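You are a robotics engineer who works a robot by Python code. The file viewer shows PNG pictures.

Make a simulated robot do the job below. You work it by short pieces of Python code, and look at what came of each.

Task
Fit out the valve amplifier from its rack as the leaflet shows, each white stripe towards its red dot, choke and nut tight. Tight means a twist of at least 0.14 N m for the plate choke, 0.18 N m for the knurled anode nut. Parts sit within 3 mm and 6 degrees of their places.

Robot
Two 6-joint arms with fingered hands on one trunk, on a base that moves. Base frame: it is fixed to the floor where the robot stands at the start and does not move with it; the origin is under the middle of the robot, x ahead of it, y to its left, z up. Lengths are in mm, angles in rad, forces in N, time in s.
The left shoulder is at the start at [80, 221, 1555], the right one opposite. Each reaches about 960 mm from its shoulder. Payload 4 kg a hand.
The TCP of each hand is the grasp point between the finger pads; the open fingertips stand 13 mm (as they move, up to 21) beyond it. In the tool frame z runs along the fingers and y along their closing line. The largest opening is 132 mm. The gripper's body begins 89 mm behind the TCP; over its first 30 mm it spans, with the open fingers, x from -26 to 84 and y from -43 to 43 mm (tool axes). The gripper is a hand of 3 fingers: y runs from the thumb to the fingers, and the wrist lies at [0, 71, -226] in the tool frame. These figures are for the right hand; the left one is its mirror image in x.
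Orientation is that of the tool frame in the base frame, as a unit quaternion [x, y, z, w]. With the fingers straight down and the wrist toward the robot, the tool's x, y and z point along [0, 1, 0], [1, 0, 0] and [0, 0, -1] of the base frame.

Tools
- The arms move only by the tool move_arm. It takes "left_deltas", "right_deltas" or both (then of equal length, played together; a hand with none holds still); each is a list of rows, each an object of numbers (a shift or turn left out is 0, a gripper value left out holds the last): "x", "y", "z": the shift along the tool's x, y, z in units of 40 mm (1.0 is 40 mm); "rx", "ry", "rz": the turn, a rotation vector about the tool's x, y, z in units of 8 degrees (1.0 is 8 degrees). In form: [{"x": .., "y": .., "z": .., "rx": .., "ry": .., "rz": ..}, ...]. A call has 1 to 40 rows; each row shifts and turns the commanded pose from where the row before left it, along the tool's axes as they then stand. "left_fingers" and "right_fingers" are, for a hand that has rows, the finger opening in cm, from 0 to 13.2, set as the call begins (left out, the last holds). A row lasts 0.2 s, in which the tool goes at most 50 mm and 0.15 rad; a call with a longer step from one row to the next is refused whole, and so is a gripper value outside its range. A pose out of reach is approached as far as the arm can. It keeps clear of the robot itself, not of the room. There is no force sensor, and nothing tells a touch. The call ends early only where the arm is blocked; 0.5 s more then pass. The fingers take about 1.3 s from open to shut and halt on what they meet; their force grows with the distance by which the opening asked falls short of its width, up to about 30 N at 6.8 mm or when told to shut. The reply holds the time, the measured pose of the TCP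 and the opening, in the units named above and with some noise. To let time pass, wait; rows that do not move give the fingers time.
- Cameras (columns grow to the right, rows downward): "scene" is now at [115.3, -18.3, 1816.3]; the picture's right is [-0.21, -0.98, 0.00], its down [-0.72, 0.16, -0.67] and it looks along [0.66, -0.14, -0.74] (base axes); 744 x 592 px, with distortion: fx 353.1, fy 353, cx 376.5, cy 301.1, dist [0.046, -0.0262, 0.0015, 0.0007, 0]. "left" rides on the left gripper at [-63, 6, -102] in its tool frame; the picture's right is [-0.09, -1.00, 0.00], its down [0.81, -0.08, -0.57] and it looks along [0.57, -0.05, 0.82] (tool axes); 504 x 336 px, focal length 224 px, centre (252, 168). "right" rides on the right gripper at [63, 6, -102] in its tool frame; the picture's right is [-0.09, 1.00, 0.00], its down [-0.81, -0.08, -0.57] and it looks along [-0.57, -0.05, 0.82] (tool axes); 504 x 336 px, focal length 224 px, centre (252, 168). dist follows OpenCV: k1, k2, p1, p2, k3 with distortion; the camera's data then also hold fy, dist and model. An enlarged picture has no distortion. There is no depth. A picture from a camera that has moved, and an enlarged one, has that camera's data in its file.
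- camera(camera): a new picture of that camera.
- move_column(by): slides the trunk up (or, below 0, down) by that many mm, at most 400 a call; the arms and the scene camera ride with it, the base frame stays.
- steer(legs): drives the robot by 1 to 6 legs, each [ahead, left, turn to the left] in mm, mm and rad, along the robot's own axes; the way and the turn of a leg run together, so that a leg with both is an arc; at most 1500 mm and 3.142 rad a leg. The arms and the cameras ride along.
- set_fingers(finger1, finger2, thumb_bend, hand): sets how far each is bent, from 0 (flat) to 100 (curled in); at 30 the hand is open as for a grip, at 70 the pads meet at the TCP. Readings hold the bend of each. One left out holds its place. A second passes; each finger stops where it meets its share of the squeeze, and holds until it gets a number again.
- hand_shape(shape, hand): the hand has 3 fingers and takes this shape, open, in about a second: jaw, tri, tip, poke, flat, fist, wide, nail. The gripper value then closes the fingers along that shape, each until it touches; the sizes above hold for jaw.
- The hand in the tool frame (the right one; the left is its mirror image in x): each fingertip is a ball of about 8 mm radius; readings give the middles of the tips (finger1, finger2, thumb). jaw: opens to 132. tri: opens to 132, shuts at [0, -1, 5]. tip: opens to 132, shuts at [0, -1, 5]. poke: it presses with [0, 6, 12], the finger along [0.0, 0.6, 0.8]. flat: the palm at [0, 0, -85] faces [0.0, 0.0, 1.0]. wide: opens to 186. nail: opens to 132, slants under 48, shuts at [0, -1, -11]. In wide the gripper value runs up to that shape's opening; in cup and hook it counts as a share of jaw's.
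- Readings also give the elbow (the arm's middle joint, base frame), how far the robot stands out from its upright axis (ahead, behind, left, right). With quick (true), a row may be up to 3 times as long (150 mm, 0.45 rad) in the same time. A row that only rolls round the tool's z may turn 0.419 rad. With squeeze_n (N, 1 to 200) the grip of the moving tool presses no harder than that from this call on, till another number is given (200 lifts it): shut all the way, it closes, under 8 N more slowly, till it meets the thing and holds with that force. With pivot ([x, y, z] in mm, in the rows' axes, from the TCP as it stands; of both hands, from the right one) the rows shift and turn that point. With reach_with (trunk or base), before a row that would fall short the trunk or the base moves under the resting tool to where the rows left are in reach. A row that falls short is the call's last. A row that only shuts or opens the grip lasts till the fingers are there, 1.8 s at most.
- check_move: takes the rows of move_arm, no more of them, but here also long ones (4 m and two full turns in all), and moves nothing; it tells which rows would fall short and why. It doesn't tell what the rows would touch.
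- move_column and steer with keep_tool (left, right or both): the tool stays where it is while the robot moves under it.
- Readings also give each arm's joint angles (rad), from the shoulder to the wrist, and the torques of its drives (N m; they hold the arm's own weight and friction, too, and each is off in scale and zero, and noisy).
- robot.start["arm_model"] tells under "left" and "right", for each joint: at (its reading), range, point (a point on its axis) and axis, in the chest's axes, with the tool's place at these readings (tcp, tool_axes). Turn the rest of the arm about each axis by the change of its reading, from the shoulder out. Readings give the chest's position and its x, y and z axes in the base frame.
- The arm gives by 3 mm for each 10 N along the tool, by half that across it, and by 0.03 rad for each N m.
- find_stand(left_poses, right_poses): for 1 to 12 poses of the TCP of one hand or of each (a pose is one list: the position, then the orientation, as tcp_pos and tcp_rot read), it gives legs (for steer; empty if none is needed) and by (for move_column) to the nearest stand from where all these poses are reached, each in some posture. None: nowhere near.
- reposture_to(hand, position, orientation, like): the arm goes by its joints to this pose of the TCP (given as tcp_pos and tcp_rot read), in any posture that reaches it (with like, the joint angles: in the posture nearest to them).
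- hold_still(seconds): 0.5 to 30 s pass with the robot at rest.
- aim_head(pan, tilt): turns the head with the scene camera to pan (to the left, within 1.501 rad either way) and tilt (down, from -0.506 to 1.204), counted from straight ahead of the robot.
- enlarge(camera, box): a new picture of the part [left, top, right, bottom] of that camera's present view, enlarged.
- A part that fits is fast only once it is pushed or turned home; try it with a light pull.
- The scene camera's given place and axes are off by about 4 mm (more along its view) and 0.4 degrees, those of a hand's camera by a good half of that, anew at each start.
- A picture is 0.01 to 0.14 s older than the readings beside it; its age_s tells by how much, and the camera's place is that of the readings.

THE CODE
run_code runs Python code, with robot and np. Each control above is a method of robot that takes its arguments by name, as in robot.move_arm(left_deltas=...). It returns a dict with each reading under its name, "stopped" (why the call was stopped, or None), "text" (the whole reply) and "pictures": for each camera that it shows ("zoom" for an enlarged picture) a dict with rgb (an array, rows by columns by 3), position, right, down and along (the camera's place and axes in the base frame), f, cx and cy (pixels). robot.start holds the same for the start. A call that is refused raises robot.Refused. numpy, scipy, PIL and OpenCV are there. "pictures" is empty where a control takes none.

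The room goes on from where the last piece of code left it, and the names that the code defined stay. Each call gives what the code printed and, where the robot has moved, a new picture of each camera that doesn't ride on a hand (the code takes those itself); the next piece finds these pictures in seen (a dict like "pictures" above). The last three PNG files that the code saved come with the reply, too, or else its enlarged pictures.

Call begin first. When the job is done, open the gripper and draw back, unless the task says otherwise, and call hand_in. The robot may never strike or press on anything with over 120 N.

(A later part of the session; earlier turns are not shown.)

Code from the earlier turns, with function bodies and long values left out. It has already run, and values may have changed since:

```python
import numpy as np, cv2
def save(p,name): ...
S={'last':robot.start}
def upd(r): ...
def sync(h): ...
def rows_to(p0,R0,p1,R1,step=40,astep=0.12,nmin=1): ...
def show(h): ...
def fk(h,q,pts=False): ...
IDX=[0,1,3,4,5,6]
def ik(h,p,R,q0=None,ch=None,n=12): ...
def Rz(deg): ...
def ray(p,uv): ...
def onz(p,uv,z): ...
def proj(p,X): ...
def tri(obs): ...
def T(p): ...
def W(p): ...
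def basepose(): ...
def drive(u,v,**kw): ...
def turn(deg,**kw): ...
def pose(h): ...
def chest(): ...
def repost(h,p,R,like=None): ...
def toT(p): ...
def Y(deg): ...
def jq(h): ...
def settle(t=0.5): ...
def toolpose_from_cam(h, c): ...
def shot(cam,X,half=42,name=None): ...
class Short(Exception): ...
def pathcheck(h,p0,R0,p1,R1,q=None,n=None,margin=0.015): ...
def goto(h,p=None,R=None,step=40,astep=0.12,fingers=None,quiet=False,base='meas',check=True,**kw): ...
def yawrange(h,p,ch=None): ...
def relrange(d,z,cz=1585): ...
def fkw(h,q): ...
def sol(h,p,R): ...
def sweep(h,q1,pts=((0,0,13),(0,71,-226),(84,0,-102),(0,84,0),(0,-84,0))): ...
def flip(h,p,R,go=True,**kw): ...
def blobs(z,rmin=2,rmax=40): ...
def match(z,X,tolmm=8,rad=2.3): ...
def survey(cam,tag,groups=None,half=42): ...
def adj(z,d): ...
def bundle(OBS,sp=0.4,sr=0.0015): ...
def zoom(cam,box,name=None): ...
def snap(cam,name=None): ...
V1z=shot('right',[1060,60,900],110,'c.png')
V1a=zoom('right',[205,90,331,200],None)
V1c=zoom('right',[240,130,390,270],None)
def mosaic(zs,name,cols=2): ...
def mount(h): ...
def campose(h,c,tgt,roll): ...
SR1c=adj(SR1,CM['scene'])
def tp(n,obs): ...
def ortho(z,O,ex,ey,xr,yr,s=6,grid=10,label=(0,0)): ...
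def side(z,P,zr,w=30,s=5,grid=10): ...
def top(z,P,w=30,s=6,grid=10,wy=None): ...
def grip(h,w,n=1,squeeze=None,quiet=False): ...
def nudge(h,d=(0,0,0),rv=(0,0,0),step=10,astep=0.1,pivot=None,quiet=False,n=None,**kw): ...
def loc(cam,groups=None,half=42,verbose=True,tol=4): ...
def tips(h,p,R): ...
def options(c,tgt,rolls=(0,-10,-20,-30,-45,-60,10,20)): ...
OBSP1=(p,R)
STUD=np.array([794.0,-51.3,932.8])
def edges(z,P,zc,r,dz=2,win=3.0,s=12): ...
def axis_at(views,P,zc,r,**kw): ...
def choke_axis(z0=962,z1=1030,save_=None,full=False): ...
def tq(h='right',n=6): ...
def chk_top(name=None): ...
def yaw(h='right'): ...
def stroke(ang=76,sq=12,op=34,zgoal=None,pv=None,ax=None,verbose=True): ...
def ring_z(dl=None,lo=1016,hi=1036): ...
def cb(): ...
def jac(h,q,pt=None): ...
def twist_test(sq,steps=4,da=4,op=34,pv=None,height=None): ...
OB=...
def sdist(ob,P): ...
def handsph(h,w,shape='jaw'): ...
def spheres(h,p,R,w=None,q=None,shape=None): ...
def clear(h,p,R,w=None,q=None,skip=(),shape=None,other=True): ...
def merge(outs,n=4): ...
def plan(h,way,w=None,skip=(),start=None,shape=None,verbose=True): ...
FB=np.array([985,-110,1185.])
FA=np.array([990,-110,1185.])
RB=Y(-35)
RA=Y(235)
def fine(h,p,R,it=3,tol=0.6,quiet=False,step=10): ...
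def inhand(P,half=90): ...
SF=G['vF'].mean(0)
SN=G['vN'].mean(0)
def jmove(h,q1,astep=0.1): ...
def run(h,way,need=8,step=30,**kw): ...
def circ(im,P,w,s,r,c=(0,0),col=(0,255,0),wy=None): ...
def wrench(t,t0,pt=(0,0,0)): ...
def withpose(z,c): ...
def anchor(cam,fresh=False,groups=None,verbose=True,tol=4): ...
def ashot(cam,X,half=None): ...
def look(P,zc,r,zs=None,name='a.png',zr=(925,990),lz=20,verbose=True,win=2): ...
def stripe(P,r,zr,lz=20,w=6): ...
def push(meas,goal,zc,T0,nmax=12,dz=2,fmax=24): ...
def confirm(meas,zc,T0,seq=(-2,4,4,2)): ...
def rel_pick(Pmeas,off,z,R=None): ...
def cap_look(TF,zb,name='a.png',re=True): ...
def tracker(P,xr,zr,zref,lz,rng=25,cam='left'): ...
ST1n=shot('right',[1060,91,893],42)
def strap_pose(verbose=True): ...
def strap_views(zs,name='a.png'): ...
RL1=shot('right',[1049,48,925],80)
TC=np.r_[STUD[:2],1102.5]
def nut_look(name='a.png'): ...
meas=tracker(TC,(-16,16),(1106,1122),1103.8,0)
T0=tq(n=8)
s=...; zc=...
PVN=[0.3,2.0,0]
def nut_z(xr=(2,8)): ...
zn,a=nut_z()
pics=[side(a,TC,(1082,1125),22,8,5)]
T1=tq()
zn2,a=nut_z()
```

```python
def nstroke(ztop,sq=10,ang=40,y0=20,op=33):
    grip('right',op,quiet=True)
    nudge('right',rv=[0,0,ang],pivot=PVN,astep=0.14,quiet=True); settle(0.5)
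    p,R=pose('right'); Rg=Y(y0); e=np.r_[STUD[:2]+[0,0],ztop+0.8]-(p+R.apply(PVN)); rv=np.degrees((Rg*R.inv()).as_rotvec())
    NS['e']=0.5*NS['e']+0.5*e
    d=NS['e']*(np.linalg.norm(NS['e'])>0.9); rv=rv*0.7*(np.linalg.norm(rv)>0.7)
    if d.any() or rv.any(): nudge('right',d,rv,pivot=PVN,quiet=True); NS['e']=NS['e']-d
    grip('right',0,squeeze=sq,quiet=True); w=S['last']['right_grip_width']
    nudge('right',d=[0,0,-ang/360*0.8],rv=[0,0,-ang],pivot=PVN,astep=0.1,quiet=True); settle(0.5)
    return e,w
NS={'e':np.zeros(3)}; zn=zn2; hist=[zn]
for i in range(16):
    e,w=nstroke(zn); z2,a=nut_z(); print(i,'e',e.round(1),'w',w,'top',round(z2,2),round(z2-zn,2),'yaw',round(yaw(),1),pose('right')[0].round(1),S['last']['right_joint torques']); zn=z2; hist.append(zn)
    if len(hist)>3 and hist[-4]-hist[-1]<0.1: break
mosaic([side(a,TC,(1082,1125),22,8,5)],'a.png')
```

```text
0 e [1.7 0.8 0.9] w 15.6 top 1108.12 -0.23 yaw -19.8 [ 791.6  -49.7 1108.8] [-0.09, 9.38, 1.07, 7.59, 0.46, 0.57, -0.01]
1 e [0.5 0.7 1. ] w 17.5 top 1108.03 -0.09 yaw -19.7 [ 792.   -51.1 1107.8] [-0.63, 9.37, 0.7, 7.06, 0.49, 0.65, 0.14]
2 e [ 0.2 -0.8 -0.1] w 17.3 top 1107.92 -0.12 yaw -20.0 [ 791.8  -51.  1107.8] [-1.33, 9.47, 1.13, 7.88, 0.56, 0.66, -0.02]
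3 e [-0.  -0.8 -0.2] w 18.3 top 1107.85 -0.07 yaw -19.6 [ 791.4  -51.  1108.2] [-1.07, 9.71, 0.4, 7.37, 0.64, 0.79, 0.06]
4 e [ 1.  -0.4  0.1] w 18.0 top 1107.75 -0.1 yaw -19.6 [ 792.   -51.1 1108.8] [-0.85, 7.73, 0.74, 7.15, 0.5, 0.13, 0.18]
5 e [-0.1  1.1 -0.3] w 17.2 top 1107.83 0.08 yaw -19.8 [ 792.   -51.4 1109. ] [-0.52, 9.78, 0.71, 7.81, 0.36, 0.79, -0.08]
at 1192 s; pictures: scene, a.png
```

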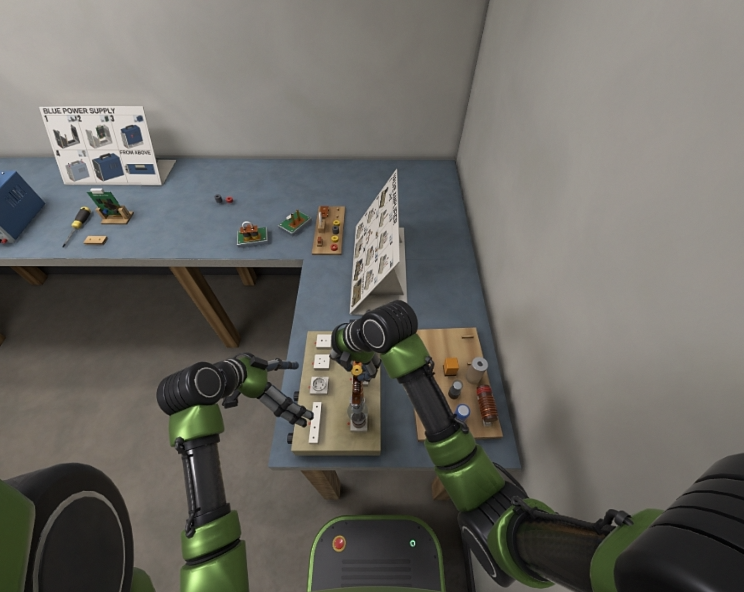

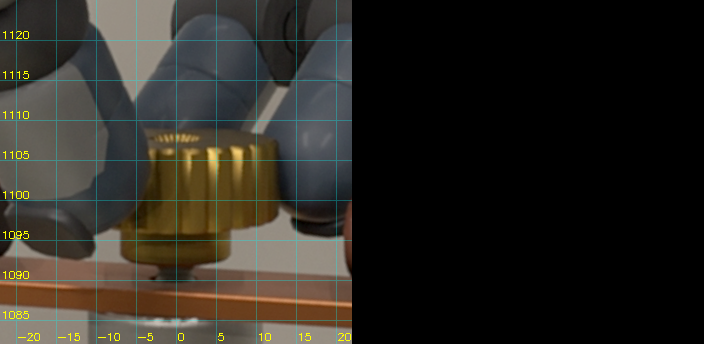

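```python
for i in range(26):
    e,w=nstroke(zn); z2,a=nut_z(); t=S['last']['right_joint torques']; print(i,'e',e.round(1),'w',w,'top',round(z2,2),round(z2-zn,2),'yaw',round(yaw(),1),pose('right')[0].round(1),t); zn=z2; hist.append(zn)
    if (len(hist)>6 and hist[-6]-hist[-1]<0.15) or zn<1105.5 or t[6]>0.6: break
mosaic([side(a,TC,(1082,1125),22,8,5)],'a.png')
```

```text
0 e [-0.2  0.2 -1. ] w 18.4 top 1107.79 -0.04 yaw -19.8 [ 793.   -50.8 1108.7] [-0.97, 9.62, 1.2, 7.3, 0.75, 0.88, 0.09]
1 e [ 0.7 -0.3  0.1] w 16.6 top 1107.74 -0.05 yaw -19.6 [ 791.6  -49.9 1108.5] [-1.79, 10.42, 1.24, 6.85, 0.91, 0.86, 0.05]
2 e [ 1.6  0.2 -0.9] w 17.6 top 1107.51 -0.23 yaw -19.6 [ 791.8  -50.9 1106.7] [-1.01, 9.87, 0.95, 7.53, 0.79, 1.01, 0.01]
3 e [ 0.4  0.6 -1. ] w 15.0 top 1107.28 -0.24 yaw -19.6 [ 791.9  -52.4 1108.1] [-0.55, 7.98, 1.7, 6.65, 0.23, 0.32, -0.11]
4 e [-1.  -0.2 -0.2] w 19.3 top 1107.42 0.14 yaw -19.6 [ 791.5  -50.6 1109.1] [-0.76, 9.21, 0.45, 7.54, 0.62, 0.56, 0.03]
5 e [ 0.9 -0.6 -2.5] w 16.4 top 1107.03 -0.39 yaw -19.7 [ 792.2  -51.7 1106.8] [0.78, 8.67, 1.3, 7.15, -0.05, 0.51, -0.06]
6 e [-2.6  0.7 -0.4] w 16.5 top 1107.15 0.13 yaw -19.5 [ 791.   -50.7 1106.8] [0.0, 9.74, 1.38, 7.6, 0.23, 0.63, -0.1]
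7 e [ 0.5 -1.2 -0.9] w 16.3 top 1107.15 -0.01 yaw -19.6 [ 790.7  -51.3 1105.7] [-1.54, 9.56, 0.67, 6.67, 0.59, 0.74, -0.02]
8 e [-0.  -0.2  1.1] w 18.5 top 1106.97 -0.18 yaw -19.3 [ 791.6  -51.4 1106.3] [-0.41, 9.32, 1.38, 7.18, 0.18, 0.66, -0.12]
9 e [ 0.5 -0.2  0.5] w 18.8 top 1106.8 -0.16 yaw -19.5 [ 791.4  -51.5 1106.5] [-0.98, 9.26, 0.67, 7.54, 0.45, 0.6, 0.08]
10 e [-0.2 -0.3 -0.2] w 19.3 top 1106.75 -0.05 yaw -19.6 [ 791.1  -50.8 1107. ] [-0.58, 9.17, 1.08, 6.77, 0.3, 0.58, -0.1]
11 e [ 0.7 -0.5  0.6] w 19.9 top 1106.85 0.1 yaw -19.7 [ 792.6  -50.4 1106.6] [-2.23, 10.84, 0.97, 7.59, 1.03, 1.2, 0.1]
12 e [ 2.2 -0.5  0.8] w 19.7 top 1106.72 -0.14 yaw -19.8 [ 791.1  -50.8 1108. ] [-1.21, 10.14, 1.17, 7.18, 0.63, 0.73, 0.08]
13 e [-0.3 -0.4  0.6] w 16.1 top 1106.53 -0.19 yaw -19.6 [ 792.9  -51.2 1108.1] [-0.61, 8.42, 0.56, 7.88, 0.17, 0.11, 0.03]
14 e [-0.3  0.8 -0.1] w 15.5 top 1106.45 -0.07 yaw -19.6 [ 792.4  -51.3 1107.6] [0.5, 9.07, 0.02, 7.75, -0.24, 0.64, -0.13]
15 e [-1.9 -0.7  0.8] w 17.1 top 1106.48 0.03 yaw -19.5 [ 792.   -52.3 1107.7] [-0.54, 9.3, 0.87, 7.32, 0.44, 0.56, 0.08]
16 e [ 0.2  1.1 -1.2] w 15.2 top 1106.33 -0.15 yaw -19.6 [ 791.1  -53.  1107.9] [-0.77, 9.77, 1.24, 7.51, 0.68, 0.8, 0.08]
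17 e [ 1.9  0.2 -0.8] w 16.4 top 1106.27 -0.07 yaw -19.6 [ 791.9  -52.4 1107.4] [-0.01, 9.26, 1.02, 7.75, 0.03, 0.37, -0.06]
18 e [-0.6  0.9 -0.2] w 20.4 top 1106.15 -0.12 yaw -19.5 [ 792.7  -52.7 1106.9] [0.12, 9.81, 0.98, 7.62, 0.02, 0.7, -0.16]
19 e [-0.4  0.7 -0.5] w 17.4 top 1106.14 -0.01 yaw -19.7 [ 793.6  -51.5 1107.1] [-0.17, 9.23, 1.26, 7.31, 0.21, 0.81, -0.19]
20 e [-1.2  1.1  0.6] w 17.4 top 1106.08 -0.05 yaw -19.7 [ 791.7  -50.1 1108. ] [0.29, 8.77, 0.97, 7.71, 0.27, 0.54, -0.09]
21 e [-0.9 -2.  -1. ] w 16.2 top 1106.0 -0.08 yaw -19.7 [ 790.4  -51.3 1106.6] [-1.03, 10.41, 1.04, 7.71, 0.54, 0.96, 0.06]
22 e [ 1.  -0.1  0.4] w 17.4 top 1105.91 -0.08 yaw -19.7 [ 791.6  -51.5 1107.6] [-1.57, 9.4, 1.02, 7.2, 0.82, 0.87, 0.07]
23 e [ 0.   1.5 -0.8] w 17.0 top 1105.89 -0.02 yaw -20.0 [ 791.4  -51.5 1107.2] [-1.28, 9.67, 0.66, 7.28, 0.93, 0.82, 0.14]
24 e [0.  0.6 0.2] w 16.7 top 1105.66 -0.23 yaw -19.8 [ 790.4  -51.1 1107.4] [-0.77, 9.83, 1.63, 7.16, 0.42, 0.72, -0.04]
25 e [2.  0.4 0.4] w 16.1 top 1105.75 0.09 yaw -19.8 [ 791.9  -50.5 1106.1] [-1.0, 9.14, 0.96, 7.38, 0.49, 0.61, 0.03]
at 1384 s; pictures: scene, a.png
```

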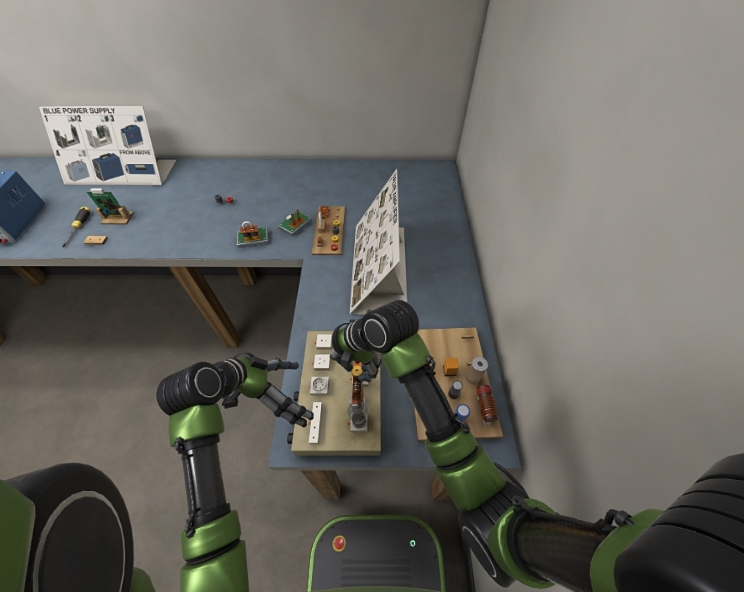

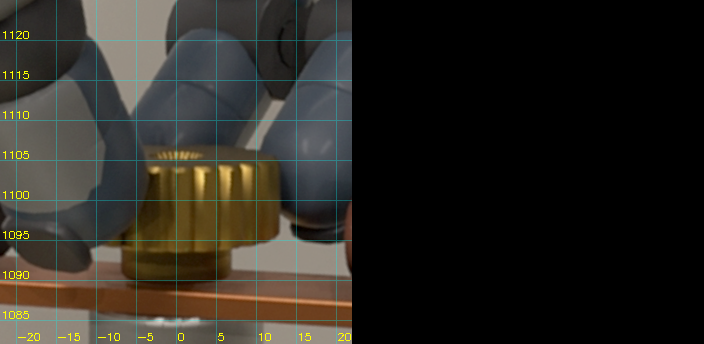

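```python
TB=tq(n=10); print(TB.round(2))
for i in range(10):
    e,w=nstroke(zn); z2,a=nut_z(); t=tq(n=8); wr=wrench(t,TB,PVN); print(i,'e',e.round(1),'w',w,'top',round(z2,2),round(z2-zn,2),pose('right')[0].round(1),t.round(2),wr); zn=z2; hist.append(zn)
    if wr[5]<-0.17 or t[6]>0.5: break
mosaic([side(a,TC,(1082,1125),22,8,5),inhand([0,2,3],70)],'a.png')
```

```text
[-0.62  9.21  0.8   7.6   0.36  0.7   0.03]
0 e [-0.2 -1.4 -1. ] w 16.1 top 1105.58 -0.17 [ 792.3  -51.4 1105.8] [-1.1   8.26  1.13  7.07  0.61  0.14  0.2 ] [-0.08 -1.32 -0.27 -0.28 -0.14  0.11]
1 e [-0.1  1.1 -1.5] w 17.2 top 1105.37 -0.21 [ 791.3  -50.6 1106.4] [ 0.25  8.9   1.18  7.11  0.13  0.62 -0.09] [ 1.57  1.74 -1.13 -0.26  0.18  0.15]
2 e [ 0.1 -1.3  0.2] w 18.1 top 1105.47 0.1 [ 792.   -50.9 1106.4] [-0.94 10.17  1.04  7.7   0.57  1.11 -0.  ] [-1.94  1.53 -0.04 -0.13 -0.02  0.04]
3 e [-0.6 -2.  -1.5] w 15.7 top 1105.34 -0.13 [ 792.5  -52.3 1105.8] [-1.27  9.67  1.13  7.76  0.76  1.    0.14] [-1.84 -0.17  0.04  0.01  0.09 -0.04]
4 e [-0.1  1.6  0.6] w 19.1 top 1105.16 -0.17 [ 790.8  -52.7 1105.2] [0.01 8.89 1.04 7.48 0.16 0.46 0.04] [ 1.63  0.32  0.15 -0.17  0.06  0.04]
5 e [-0.   0.2 -0. ] w 19.3 top 1105.18 0.01 [ 791.2  -51.7 1105.3] [-0.04  8.24  0.79  7.24  0.19  0.09  0.14] [ 2.22 -0.6   0.17 -0.28 -0.01  0.06]
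6 e [-1.7  0.9  0.2] w 16.0 top 1105.21 0.04 [ 790.5  -51.4 1104.8] [-2.22  8.33  0.86  7.05  1.12  0.44  0.43] [-2.76 -2.54 -0.82 -0.13 -0.11 -0.06]
7 e [ 1.6 -0.2  0. ] w 17.7 top 1105.44 0.23 [ 791.1  -49.8 1105.9] [-2.9   8.63  0.9   7.28  1.48  0.57  0.54] [-4.17 -3.27 -0.34 -0.09 -0.09 -0.08]
at 1465 s; pictures: scene, a.png
```

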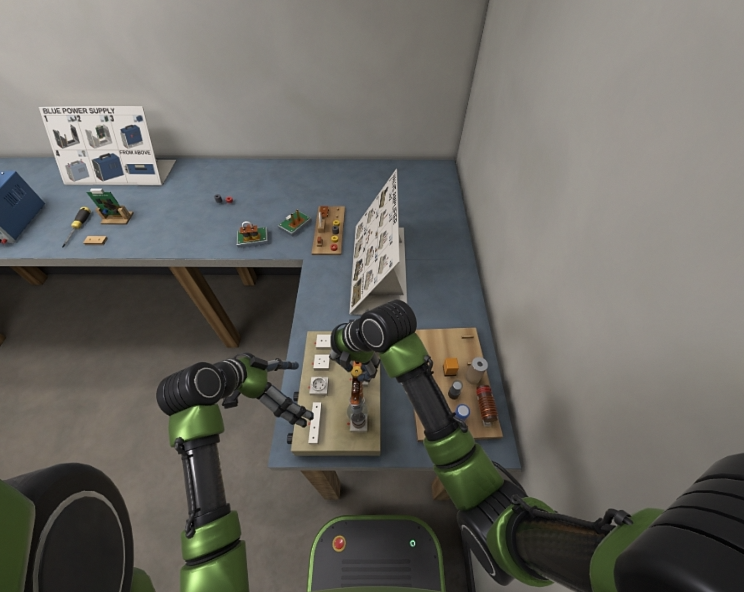

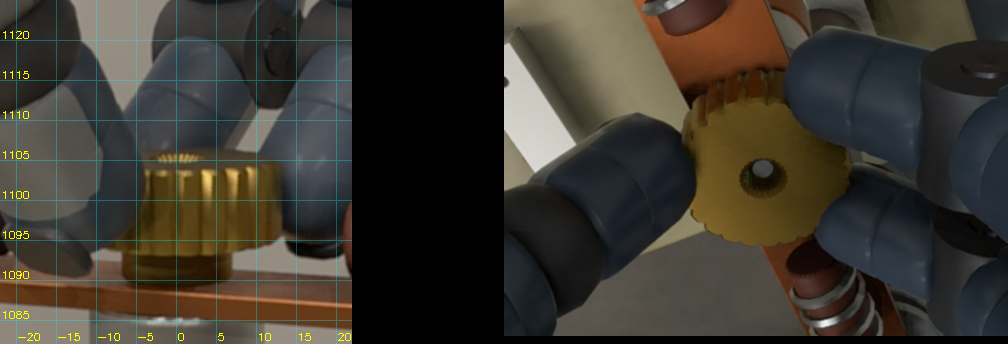

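```python
def ringprof(z,C,r,n=720,rr=(-0.5,0,0.3)):
    th=np.arange(n)*2*np.pi/n; out=0
    im=np.asarray(z['rgb']).astype(np.float32)
    for d in rr:
        X=np.array(C)+np.stack([(r+d)*np.cos(th),(r+d)*np.sin(th),0*th],-1); uv=(proj(z,X)-.5).astype(np.float32)
        out=out+cv2.remap(im,uv[None,:,0],uv[None,:,1],cv2.INTER_LINEAR)[0]
    return th,out/len(rr)
th,pr=ringprof(ST1n,[1060.5,89.9,899],12.6); F=np.abs(np.fft.rfft(pr[:,0]-pr[:,2])); print('teeth',np.argsort(-F[12:60])[:4]+12)
NT=int(np.argmax(F[12:60])+12)
def knurl():
    anchor('left',verbose=False); a=ashot('left',TC+[0,0,-2]); ph=[]
    for zz in (1096,1098,1100,1102,1104):
        th,pr=ringprof(a,[STUD[0],STUD[1],zz],12.7,rr=(0,)); m=(th>np.radians(200))&(th<np.radians(245)); g=np.log(pr[m,1]+5); g=g-np.polyval(np.polyfit(th[m],g,2),th[m]); ph.append((g*np.hanning(m.sum())*np.exp(-1j*NT*th[m])).sum())
    return round(float(-np.degrees(np.angle(sum(ph)))/NT),1),a
grip('right',33); nudge('right',rv=[0,0,20],pivot=PVN); settle(0.5); p,R=pose('right'); print(np.r_[STUD[:2],1106]-(p+R.apply(PVN)))
def twist_test2(sq,steps=4,da=4,op=33):
    pv=PVN
    nudge('right',rv=[0,0,4],pivot=pv,quiet=True); nudge('right',rv=[0,0,-4],pivot=pv,quiet=True); base=[]
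    for i in range(steps): nudge('right',rv=[0,0,-da],pivot=pv,quiet=True); base.append(tq(n=12))
    nudge('right',rv=[0,0,da*steps+4],pivot=pv,quiet=True); nudge('right',rv=[0,0,-4],pivot=pv,quiet=True)
    k,a=knurl(); pics=[side(a,TC,(1085,1112),18,8,5)]; print('knurl',k)
    grip('right',0,squeeze=sq); print('knurl',knurl()[0])
    for i in range(steps):
        nudge('right',rv=[0,0,-da],pivot=pv,quiet=True); t=tq(n=12); k,a=knurl(); print('wrench',wrench(t,base[i],pv),'knurl',k); pics.append(side(a,TC,(1085,1112),18,8,5))
    grip('right',op,quiet=True); settle(0.5); k,a=knurl(); print('knurl',k); pics.append(side(a,TC,(1085,1112),18,8,5))
    mosaic(pics,'a.png',cols=3)
twist_test2(16)
```

```text
teeth [24 23 21 25]
w 34.2 bend [60.0, 60.0, 60.0] tips [[12.2, 24.6, 4.7], [-11.4, 24.9, 5.5], [0.1, -24.9, 3.8]] None
right t 1467.9 pos [ 789.9  -50.1 1106.4] z [ 0.006  0.001 -1.   ] y [ 1.    -0.     0.006] w 34.1 stop None
[ 2.07419039 -1.4113302  -0.31414752]
knurl 6.7
w 19.0 bend [65.0, 65.0, 64.0] tips [[12.1, 17.1, 4.8], [-11.8, 16.0, 5.0], [-0.1, -16.7, 2.7]] None
knurl 5.5
wrench [-0.33  0.84  0.92 -0.08  0.12 -0.03] knurl 6.9
wrench [ 0.01  1.19  1.01  0.2  -0.03 -0.1 ] knurl 6.1
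wrench [-1.47  0.03  1.43  0.11  0.04 -0.12] knurl 6.5
wrench [-1.55 -0.33  0.6   0.04  0.13 -0.13] knurl 5.7
knurl 6.5
at 1511 s; pictures: scene, a.png
```

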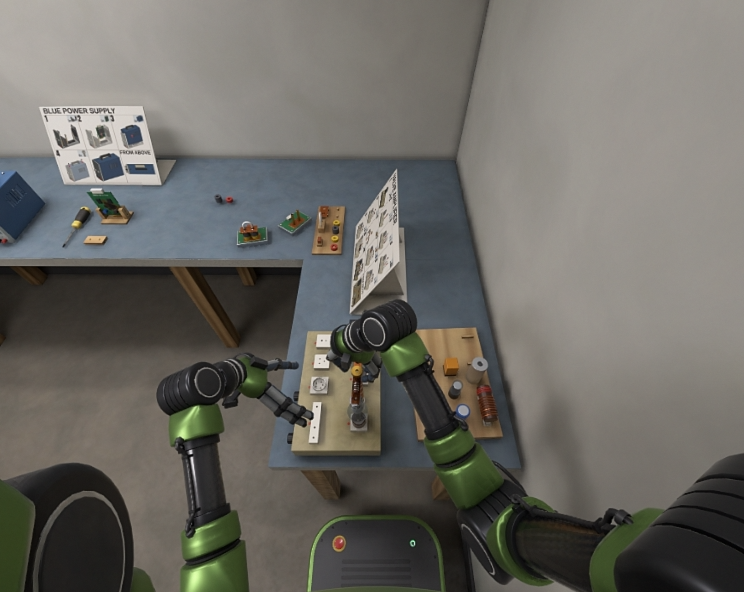

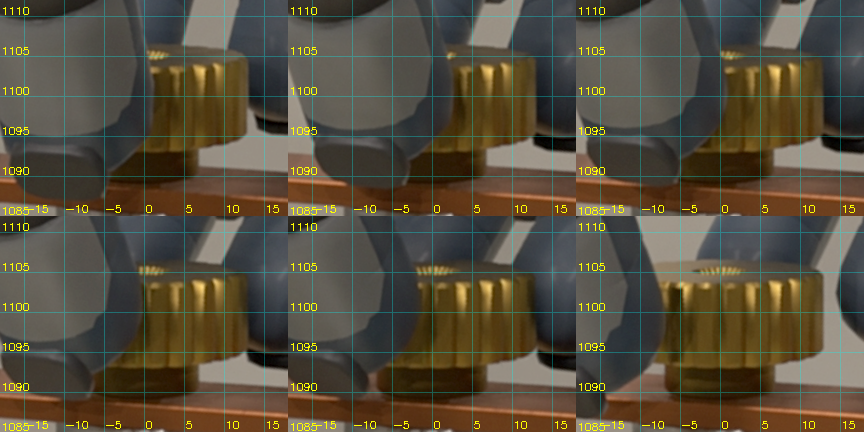

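```python
def twist_test3(sq,steps=7,da=5,op=33,lim=0.36):
    pv=PVN; base=[]
    nudge('right',rv=[0,0,3],pivot=pv,quiet=True); nudge('right',rv=[0,0,-3],pivot=pv,quiet=True)
    for i in range(steps): nudge('right',rv=[0,0,-da],pivot=pv,quiet=True); base.append(tq(n=16))
    nudge('right',rv=[0,0,da*steps+3],pivot=pv,quiet=True); nudge('right',rv=[0,0,-3],pivot=pv,quiet=True)
    grip('right',0,squeeze=sq); pics=[]
    for i in range(steps):
        nudge('right',rv=[0,0,-da],pivot=pv,quiet=True); t=tq(n=16); k,a=knurl(); wr=wrench(t,base[i],pv); print('yaw',round(yaw(),1),'wrench',wr,'knurl',k,S['last']['right_fingertips']); pics.append(side(a,TC,(1085,1112),18,8,5))
        if wr[5]<-lim: break
    grip('right',op,quiet=True); settle(0.5); k,a=knurl(); print('knurl',k); pics.append(side(a,TC,(1085,1112),18,8,5))
    mosaic(pics,'a.png',cols=4)
nudge('right',rv=[0,0,18-yaw()],pivot=PVN); settle(0.5); p,R=pose('right'); e=np.r_[STUD[:2],1105.5]-(p+R.apply(PVN)); print(e); nudge('right',e*0.6)
twist_test3(27)
```

```text
right t 1512.4 pos [ 791.7  -52.9 1106.2] z [-0.003  0.006 -1.   ] y [ 0.95   0.313 -0.001] w 34.1 stop None
[ 0.19608364  0.61440704 -0.30234983]
right t 1513.1 pos [ 792.1  -52.8 1105.7] z [-0.001  0.005 -1.   ] y [0.95  0.313 0.   ] w 34.1 stop None
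w 18.6 bend [66.0, 66.0, 64.0] tips [[12.3, 16.6, 4.9], [-12.3, 14.7, 4.6], [0.1, -16.4, 2.7]] None
yaw 13.5 wrench [-0.86 -0.79  6.93  0.3   0.21 -0.27] knurl 4.9 [[12.6, 15.1, 4.6], [-12.3, 14.7, 4.6], [0.0, -16.0, 3.1]]
yaw 8.4 wrench [-2.12 -0.59  4.7   0.23  0.04 -0.23] knurl -2.1 [[11.8, 14.8, 4.0], [-12.3, 14.7, 4.6], [0.0, -16.0, 3.1]]
yaw 3.7 wrench [-1.43 -0.7   4.9   0.29  0.15 -0.27] knurl 6.9 [[11.8, 14.8, 4.0], [-12.3, 14.7, 4.6], [0.0, -16.0, 3.1]]
yaw -1.2 wrench [-2.04 -0.16  3.35  0.02  0.03 -0.22] knurl 2.6 [[11.8, 14.8, 4.0], [-12.3, 14.7, 4.6], [0.0, -16.0, 3.1]]
yaw -6.5 wrench [-2.12 -2.29  6.06  0.03 -0.01 -0.23] knurl -1.1 [[11.8, 14.8, 4.0], [-11.9, 13.9, 5.3], [0.0, -16.0, 3.1]]
yaw -11.4 wrench [-1.52 -3.2   6.63  0.23  0.05 -0.28] knurl -5.6 [[11.8, 14.8, 4.0], [-11.9, 13.9, 5.3], [0.0, -16.0, 3.1]]
yaw -16.3 wrench [-1.49 -0.78  6.86  0.16  0.12 -0.3 ] knurl 3.2 [[11.8, 14.8, 4.0], [-11.9, 13.9, 5.3], [0.0, -16.0, 3.1]]
knurl 4.2
at 1599 s; pictures: scene, a.png
```

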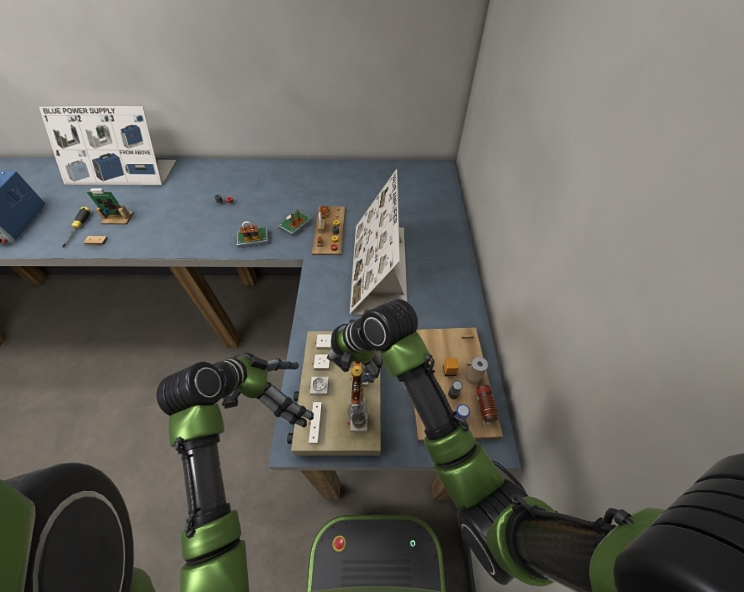

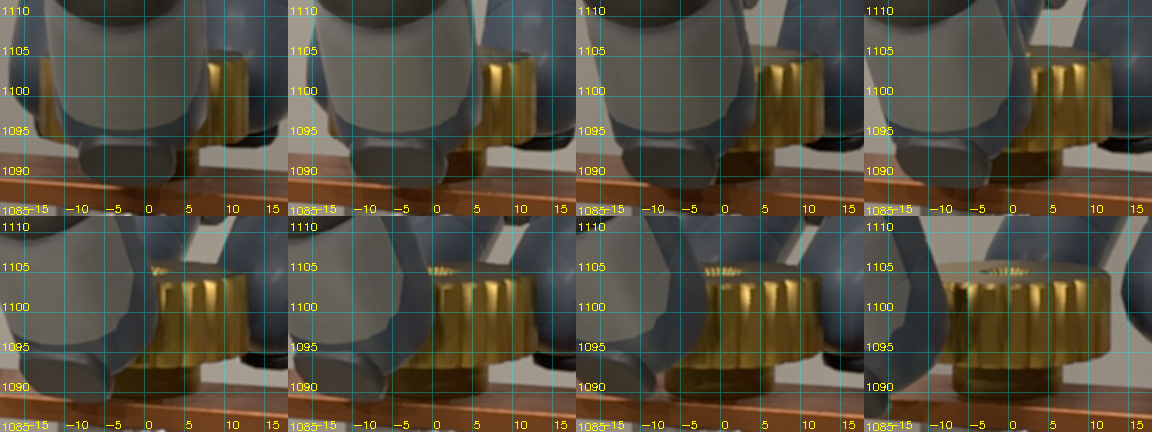

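```python
nudge('right',rv=[0,0,18-yaw()],pivot=PVN); settle(0.5); p,R=pose('right'); e=np.r_[STUD[:2],1105.0]-(p+R.apply(PVN)); print(e); nudge('right',e*0.6)
print(knurl()[0]); twist_test3(27,lim=0.48)
```

```text
right t 1600.5 pos [ 791.   -52.1 1106.1] z [ 0.003  0.005 -1.   ] y [0.953 0.302 0.004] w 31.7 stop None
[ 1.05517862 -0.61589278 -1.00898046]
right t 1601.6 pos [ 791.7  -52.3 1104.4] z [ 0.003  0.005 -1.   ] y [0.953 0.302 0.004] w 31.7 stop None
5.4
w 16.8 bend [65.0, 66.0, 65.0] tips [[11.8, 17.1, 5.4], [-12.6, 15.1, 5.7], [-0.4, -16.3, 2.5]] None
yaw 13.2 wrench [-0.74  3.19  2.13  0.09  0.15 -0.22] knurl -0.3 [[11.8, 17.1, 5.4], [-12.3, 12.4, 4.5], [-0.4, -16.3, 2.5]]
yaw 8.1 wrench [ 1.95  1.    3.81  0.23  0.25 -0.22] knurl 4.5 [[12.3, 15.9, 5.0], [-11.7, 13.7, 6.0], [-0.4, -16.3, 2.5]]
yaw 2.9 wrench [-1.28  0.35  3.36  0.19  0.06 -0.09] knurl 3.7 [[12.0, 14.6, 5.8], [-11.7, 14.1, 5.1], [-0.1, -16.5, 3.9]]
yaw -1.8 wrench [-1.76 -2.35  1.99  0.06 -0.01 -0.1 ] knurl 4.9 [[12.5, 14.7, 4.2], [-11.7, 14.1, 5.1], [-0.2, -15.6, 2.9]]
yaw -6.7 wrench [-1.9  -2.49  3.71  0.24  0.08 -0.27] knurl 3.9 [[12.3, 14.1, 4.0], [-11.7, 14.1, 5.1], [-0.3, -15.2, 3.2]]
yaw -11.6 wrench [-1.82 -3.49  4.38  0.27 -0.06 -0.3 ] knurl -0.5 [[12.3, 14.1, 4.0], [-11.7, 14.1, 5.1], [-0.2, -15.2, 3.2]]
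yaw -16.6 wrench [-0.32 -3.06  4.03 -0.07 -0.14 -0.23] knurl -4.7 [[12.3, 14.1, 4.0], [-11.7, 14.1, 5.1], [-0.2, -15.2, 3.2]]
knurl -5.1
at 1687 s; pictures: scene, a.png
```

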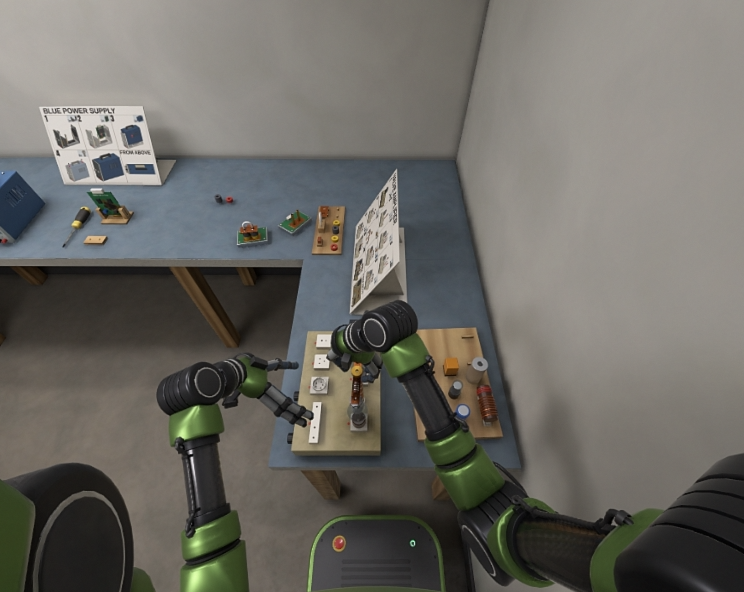

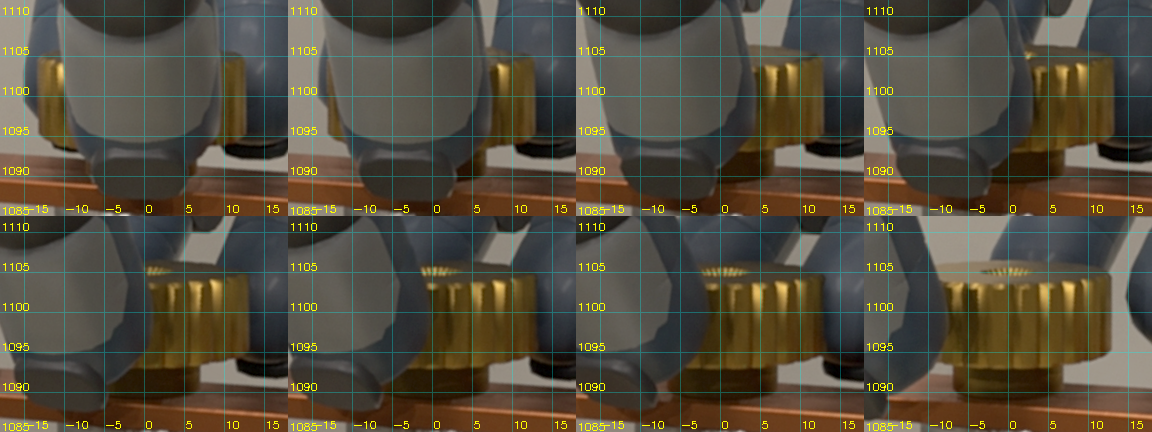

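```python
def wrench_b(t,t0,pt):
    J=jac('right',jq('right'),pt); sg=np.array([0.3,0.4,0.35,0.06,0.07,0.035]); A=np.r_[J/sg[:,None],np.diag([0,0,0,1/.15,1/.15,0])]; y=np.r_[(np.array(t)-t0)[IDX]/sg,np.zeros(6)]
    x=np.linalg.lstsq(A,y,rcond=None)[0]; return x.round(2),np.sqrt(np.linalg.inv(A.T@A)[5,5]).round(3)
def twist_test4(sq,steps=7,da=5,op=33,lim=0.5):
    pv=PVN; base=[]
    nudge('right',rv=[0,0,3],pivot=pv,quiet=True); nudge('right',rv=[0,0,-3],pivot=pv,quiet=True)
    for i in range(steps): nudge('right',rv=[0,0,-da],pivot=pv,quiet=True); base.append(tq(n=16))
    k,a=knurl(); print('knurl before',k); pics=[side(a,TC,(1072,1112),18,9,5)]
    nudge('right',rv=[0,0,da*steps+3],pivot=pv,quiet=True); nudge('right',rv=[0,0,-3],pivot=pv,quiet=True)
    grip('right',0,squeeze=sq)
    for i in range(steps):
        nudge('right',rv=[0,0,-da],pivot=pv,quiet=True); t=tq(n=16); k,a=knurl(); wr=wrench(t,base[i],pv); print('yaw',round(yaw(),1),(t-base[i])[IDX].round(2),wr,wrench_b(t,base[i],pv),'knurl',k)
        if wr[5]<-lim: break
    grip('right',op,quiet=True); settle(0.5); k,a=knurl(); print('knurl',k); pics.append(side(a,TC,(1072,1112),18,9,5))
    mosaic(pics,'a.png',cols=2)
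nudge('right',rv=[0,0,18-yaw()],pivot=PVN); settle(0.5); p,R=pose('right'); e=np.r_[STUD[:2],1105.5]-(p+R.apply(PVN)); print(e); nudge('right',e*0.6)
twist_test4(32)
```

```text
right t 1688.8 pos [ 792.2  -52.  1104.7] z [-0.001  0.005 -1.   ] y [0.953 0.302 0.   ] w 35.1 stop None
[-0.49463266 -0.52568894  0.49885636]
right t 1689.5 pos [ 792.7  -51.7 1105.1] z [-0.001  0.003 -1.   ] y [0.953 0.302 0.   ] w 35.1 stop None
knurl before -4.9
w 18.2 bend [65.0, 66.0, 65.0] tips [[12.1, 17.0, 5.1], [-12.1, 15.7, 5.2], [-0.4, -15.1, 3.1]] None
yaw 13.2 [0.62 3.12 2.83 0.11 0.43 0.11] [ 1.21 -0.62  7.52  0.35  0.11 -0.35] (array([ 0.7 ,  0.59,  7.29,  0.06,  0.01, -0.25]), np.float64(0.061)) knurl 6.8
yaw 8.5 [0.88 2.87 2.52 0.06 0.47 0.14] [ 1.46  0.02  6.66  0.19  0.21 -0.34] (array([ 0.81,  0.76,  6.6 ,  0.02,  0.06, -0.29]), np.float64(0.06)) knurl 2.1
yaw 3.2 [0.15 2.39 2.06 0.26 0.67 0.17] [-0.39 -0.48  4.91  0.28  0.19 -0.41] (array([-1.06,  0.55,  4.78,  0.04,  0.04, -0.33]), np.float64(0.06)) knurl -2.9
yaw -1.3 [0.38 3.14 2.41 0.13 0.46 0.18] [-0.11  0.53  6.75 -0.04 -0.09 -0.27] (array([ 0.15,  0.34,  6.75, -0.  , -0.03, -0.28]), np.float64(0.06)) knurl -5.4
yaw -6.6 [ 0.8   2.08  1.6  -0.02  0.45  0.14] [ 0.79  1.    4.13 -0.06  0.17 -0.25] (array([ 0.4 ,  0.87,  4.22, -0.03,  0.06, -0.26]), np.float64(0.061)) knurl 3.3
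yaw -11.6 [-0.07  2.12  1.75  0.18  0.65  0.19] [-1.01 -0.32  3.99  0.24  0.07 -0.37] (array([-1.32,  0.51,  3.88,  0.05,  0.  , -0.32]), np.float64(0.06)) knurl -1.6
yaw -16.6 [-0.12  2.27  1.76  0.14  0.62  0.24] [-1.4  -0.12  4.24  0.16 -0.07 -0.41] (array([-1.32,  0.38,  4.14,  0.04, -0.04, -0.37]), np.float64(0.061)) knurl -5.7
knurl -4.2
at 1775 s; pictures: scene, a.png
```

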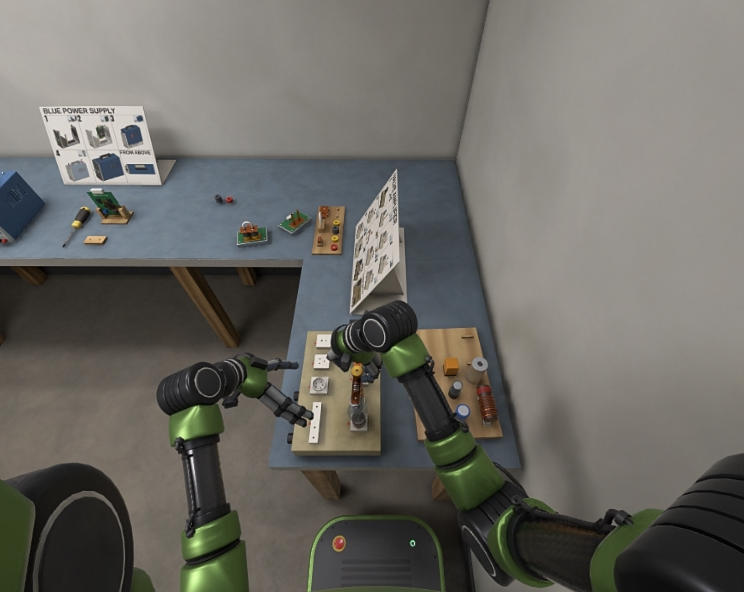

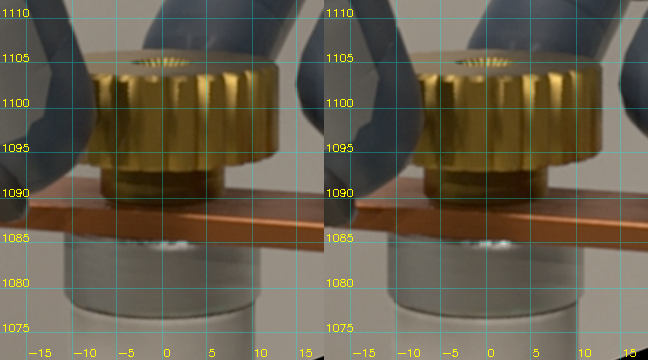

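```python
grip('right',45); nudge('right',[0,0,45],step=10); OB['nutF']=('cyl',[794,-51.3],13.5,1090,1106)
run('right',[([880,-70,1170],Y(-15)),(FB,RB)],verbose=False)
run('left',[(OBSP1[0]+[0,0,50],OBSP1[1]),OBSP1+(10,)],need=3); fine('left',*OBSP1)
anchor('left',True)
def ring_z2():
    z=ashot('left',STUD*[1,1,0]+[0,0,1025]); d=STUD[:2]-z['position'][:2]; d/=np.linalg.norm(d); ex=np.array([d[1],-d[0],0]); O=np.r_[STUD[:2]-10.8*d,0]
    im=ortho(z,O,ex,[0,0,1],(-3,3),(1016,1036),12,0).astype(float).mean(1)[:,2]; zs=1036-(np.arange(len(im))+.5)/12
    w=np.clip((im-np.median(im))/(im.max()-np.median(im)),0.25,0.75)-0.25
    return (zs*w).sum()/w.sum()-101.55
print(ring_z2(),stripe(SF,17,(933,975))[0],stripe(SN,17,(933,975))[0])
a=ashot('left',STUD+[0,0,0]); mosaic([side(a,STUD,(910,960),25,9,5),snap('left')],'a.png')
```

```text
w 44.8 bend [56.0, 57.0, 56.0] tips [[12.1, 29.2, 4.8], [-11.6, 30.1, 5.6], [-0.2, -31.2, 3.6]] None
right t 1776.6 pos [ 791.9  -52.1 1149.2] z [-0.001  0.004 -1.   ] y [ 0.956 -0.293 -0.002] w 45.4 stop None
right t 1779.3 pos [ 984.4 -108.  1185.8] z [ 0.001 -0.002 -1.   ] y [ 0.822 -0.569  0.002] w 45.4 stop None
  [ 653. -104. 1030.] [ 0.36 -0.32  0.    2.    0.55 -1.21 -2.85] [('ring', 'thumb', 62), ('socks', 'thumb', 68), ('chassis', 'thumb', 77), ('vN', 'finger', 79)]
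  [ 653. -104.  980.] [ 0.36 -0.31  0.    1.85  0.58 -1.09 -2.94] [('chassis', 'thumb', 27), ('socks', 'thumb', 28), ('ring', 'thumb', 32), ('knobs', 'thumb', 44)]
left t 1782.3 pos [ 651.6 -104.2  978.3] z [ 0.682  0.018 -0.732] y [ 0.346 -0.889  0.301] w 131.9 stop None
left t 1785.5 pos [ 654.7 -104.4  978.9] z [ 0.682  0.017 -0.731] y [ 0.347 -0.888  0.303] w 131.9 stop None
left holes {'coil': 3} err [0.1  0.11] d [ 0.3248  0.2125 -0.073  -0.0001  0.0013 -0.0014]
921.6600771750024 {'v': -0.14, 'top': 960.0, 'bot': 936.0} {'v': -0.06, 'top': 960.0, 'bot': 936.0}
at 1785 s; pictures: scene, a.png
```

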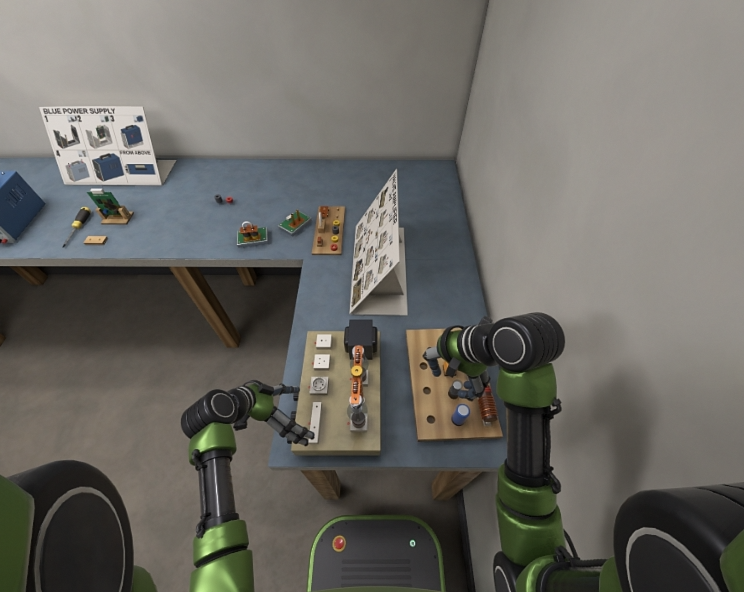

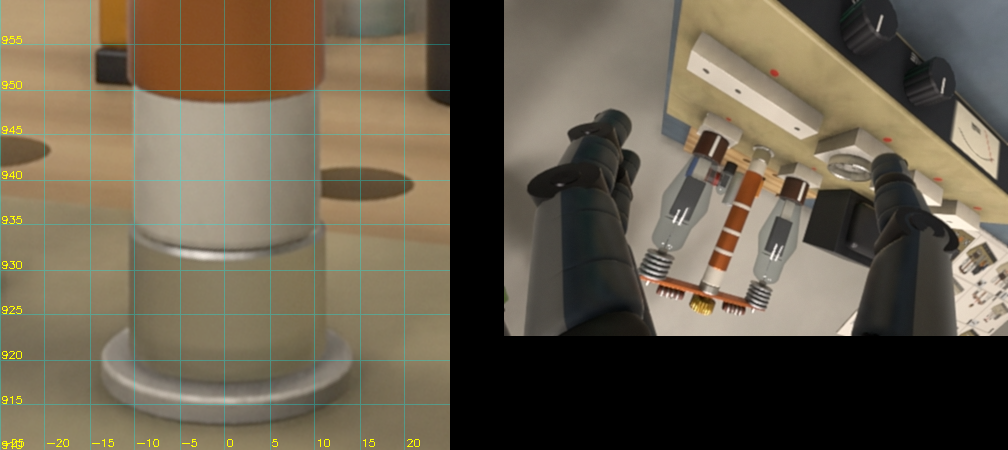

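```python
run('right',[('j',FA,RA),([1010,-70,1080],Y(225))],verbose=False); settle(1.0)
K1=snap('right'); K1a=shot('right',[1056,-87,930],75); K1b=shot('right',[1120,-60,920],110); K1c=shot('right',[1052,-19,930],70)
run('left',[(OBSP1[0]+[0,0,60],OBSP1[1])],verbose=False)
p,R=campose('left',[640,-290,1050],[1080,-40,920],0); print(tips('left',p,R).round()); 
options([640,-290,1050],[1080,-40,920],(0,-20,-40))
mosaic([K1,K1a,K1b,K1c],'a.png')
```

```text
right t 1797.7 pos [1007.7  -69.2 1079.2] z [ 0.  0. -1.] y [-0.702 -0.712  0.   ] w 45.4 stop None
left t 1799.9 pos [ 653.5 -101.5 1041.2] z [ 0.681  0.021 -0.732] y [ 0.353 -0.885  0.303] w 131.9 stop None
[[ 783. -295. 1013.]
 [ 766. -302.  998.]
 [ 709. -164. 1015.]]
0 [ 739. -233. 1014.] tips [[783.0, -295.0, 1013.0], [766.0, -302.0, 998.0], [709.0, -164.0, 1015.0]] None jump at 1.00
-20 [ 740. -235. 1014.] tips [[787.0, -289.0, 1038.0], [773.0, -302.0, 1023.0], [706.0, -172.0, 991.0]] [-0.08 -0.8   0.    2.19  0.24 -0.67 -2.31] ok
-40 [ 742. -237. 1015.] tips [[786.0, -276.0, 1061.0], [777.0, -294.0, 1048.0], [708.0, -187.0, 969.0]] [ 0.13 -0.69  0.    2.16  0.39 -1.07 -2.33] ok
at 1800 s; pictures: scene, a.png
```

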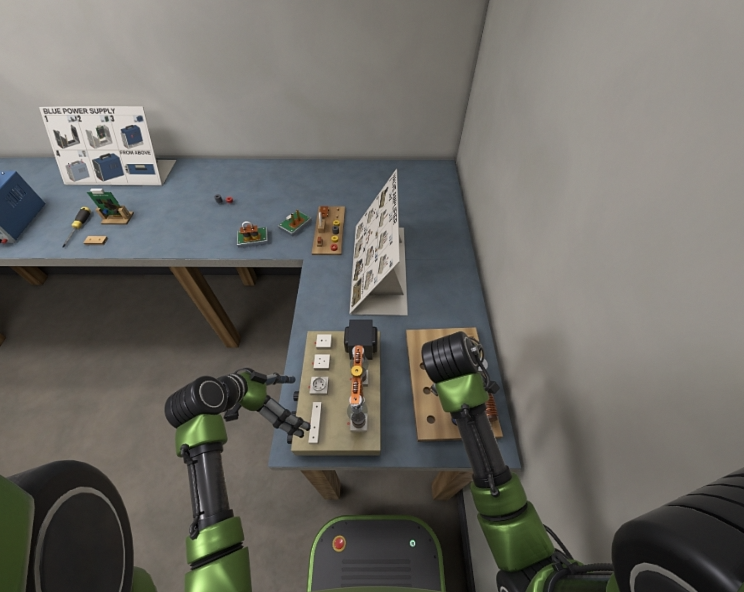

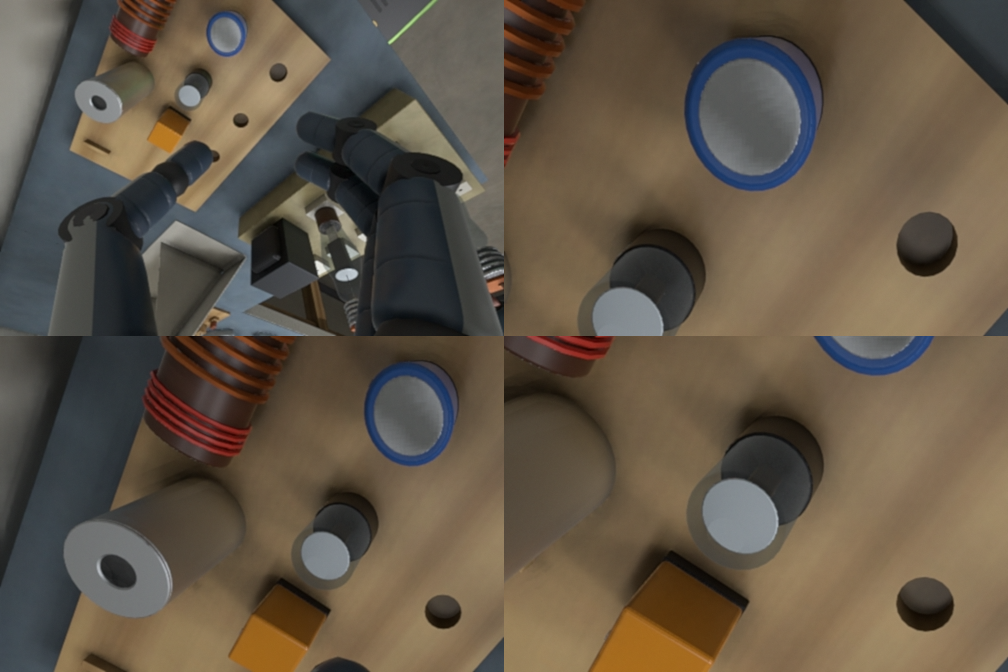

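```python
run('left',[campose('left',[660,-280,1050],[1080,-40,920],-25)]); settle(1.0)
CP=tp('cap',[(K1a,(750-504,116)),(V1c,(271,192)),(SR1c,(411,425))]); DV=tp('drv disc',[(K1c,(741-504,515-336)),(V1a,(393,251)),(SR1c,(384,311))]); CN=tp('can',[(K1b,(118,571-336)),(V1z,(393,244)),(SR1c,(491,208))])
P1=shot('left',np.r_[CP[:2],925],42);P2=shot('left',np.r_[DV[:2],925],42);P3=shot('left',np.r_[CN[:2],930],42);P4=shot('left',[1049,48,915],42);P5=shot('left',[1120,-62,915],42)
mosaic([side(P1,CP,(870,985),30,5,5),side(P2,DV,(870,985),30,5,5),side(P3,CN,(870,985),30,5,5),side(P4,[1049,48],(870,985),30,5,5)],'a.png',cols=4)
mosaic([ortho(P5,[1120,0,0],[0,-1,0],[0,0,1],(0,125),(875,960),6,10),top(RL1,[1049,48,936],30,8,5)],'b.png')
```

```text
[ 760. -225. 1013.] [-0.21 -0.74  0.    2.18  0.11 -0.76 -2.05] [('socks', 'thumb', 44), ('vN', 'thumb', 54), ('chassis', 'thumb', 57), ('ring', 'thumb', 65)]
left t 1801.8 pos [ 759.  -227.5 1013.6] z [ 0.691  0.115 -0.714] y [ 0.5   -0.789  0.358] w 131.9 stop None
cap [1056.5  -88.7  957.9] [1.57, 0.36, 1.63]
drv disc [1053.   -19.5  946.2] [0.67, 0.16, 0.78]
can [1114.9   30.6  973.1] [0.72, 0.65, 1.01]
at 1803 s; pictures: scene, a.png, b.png
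```

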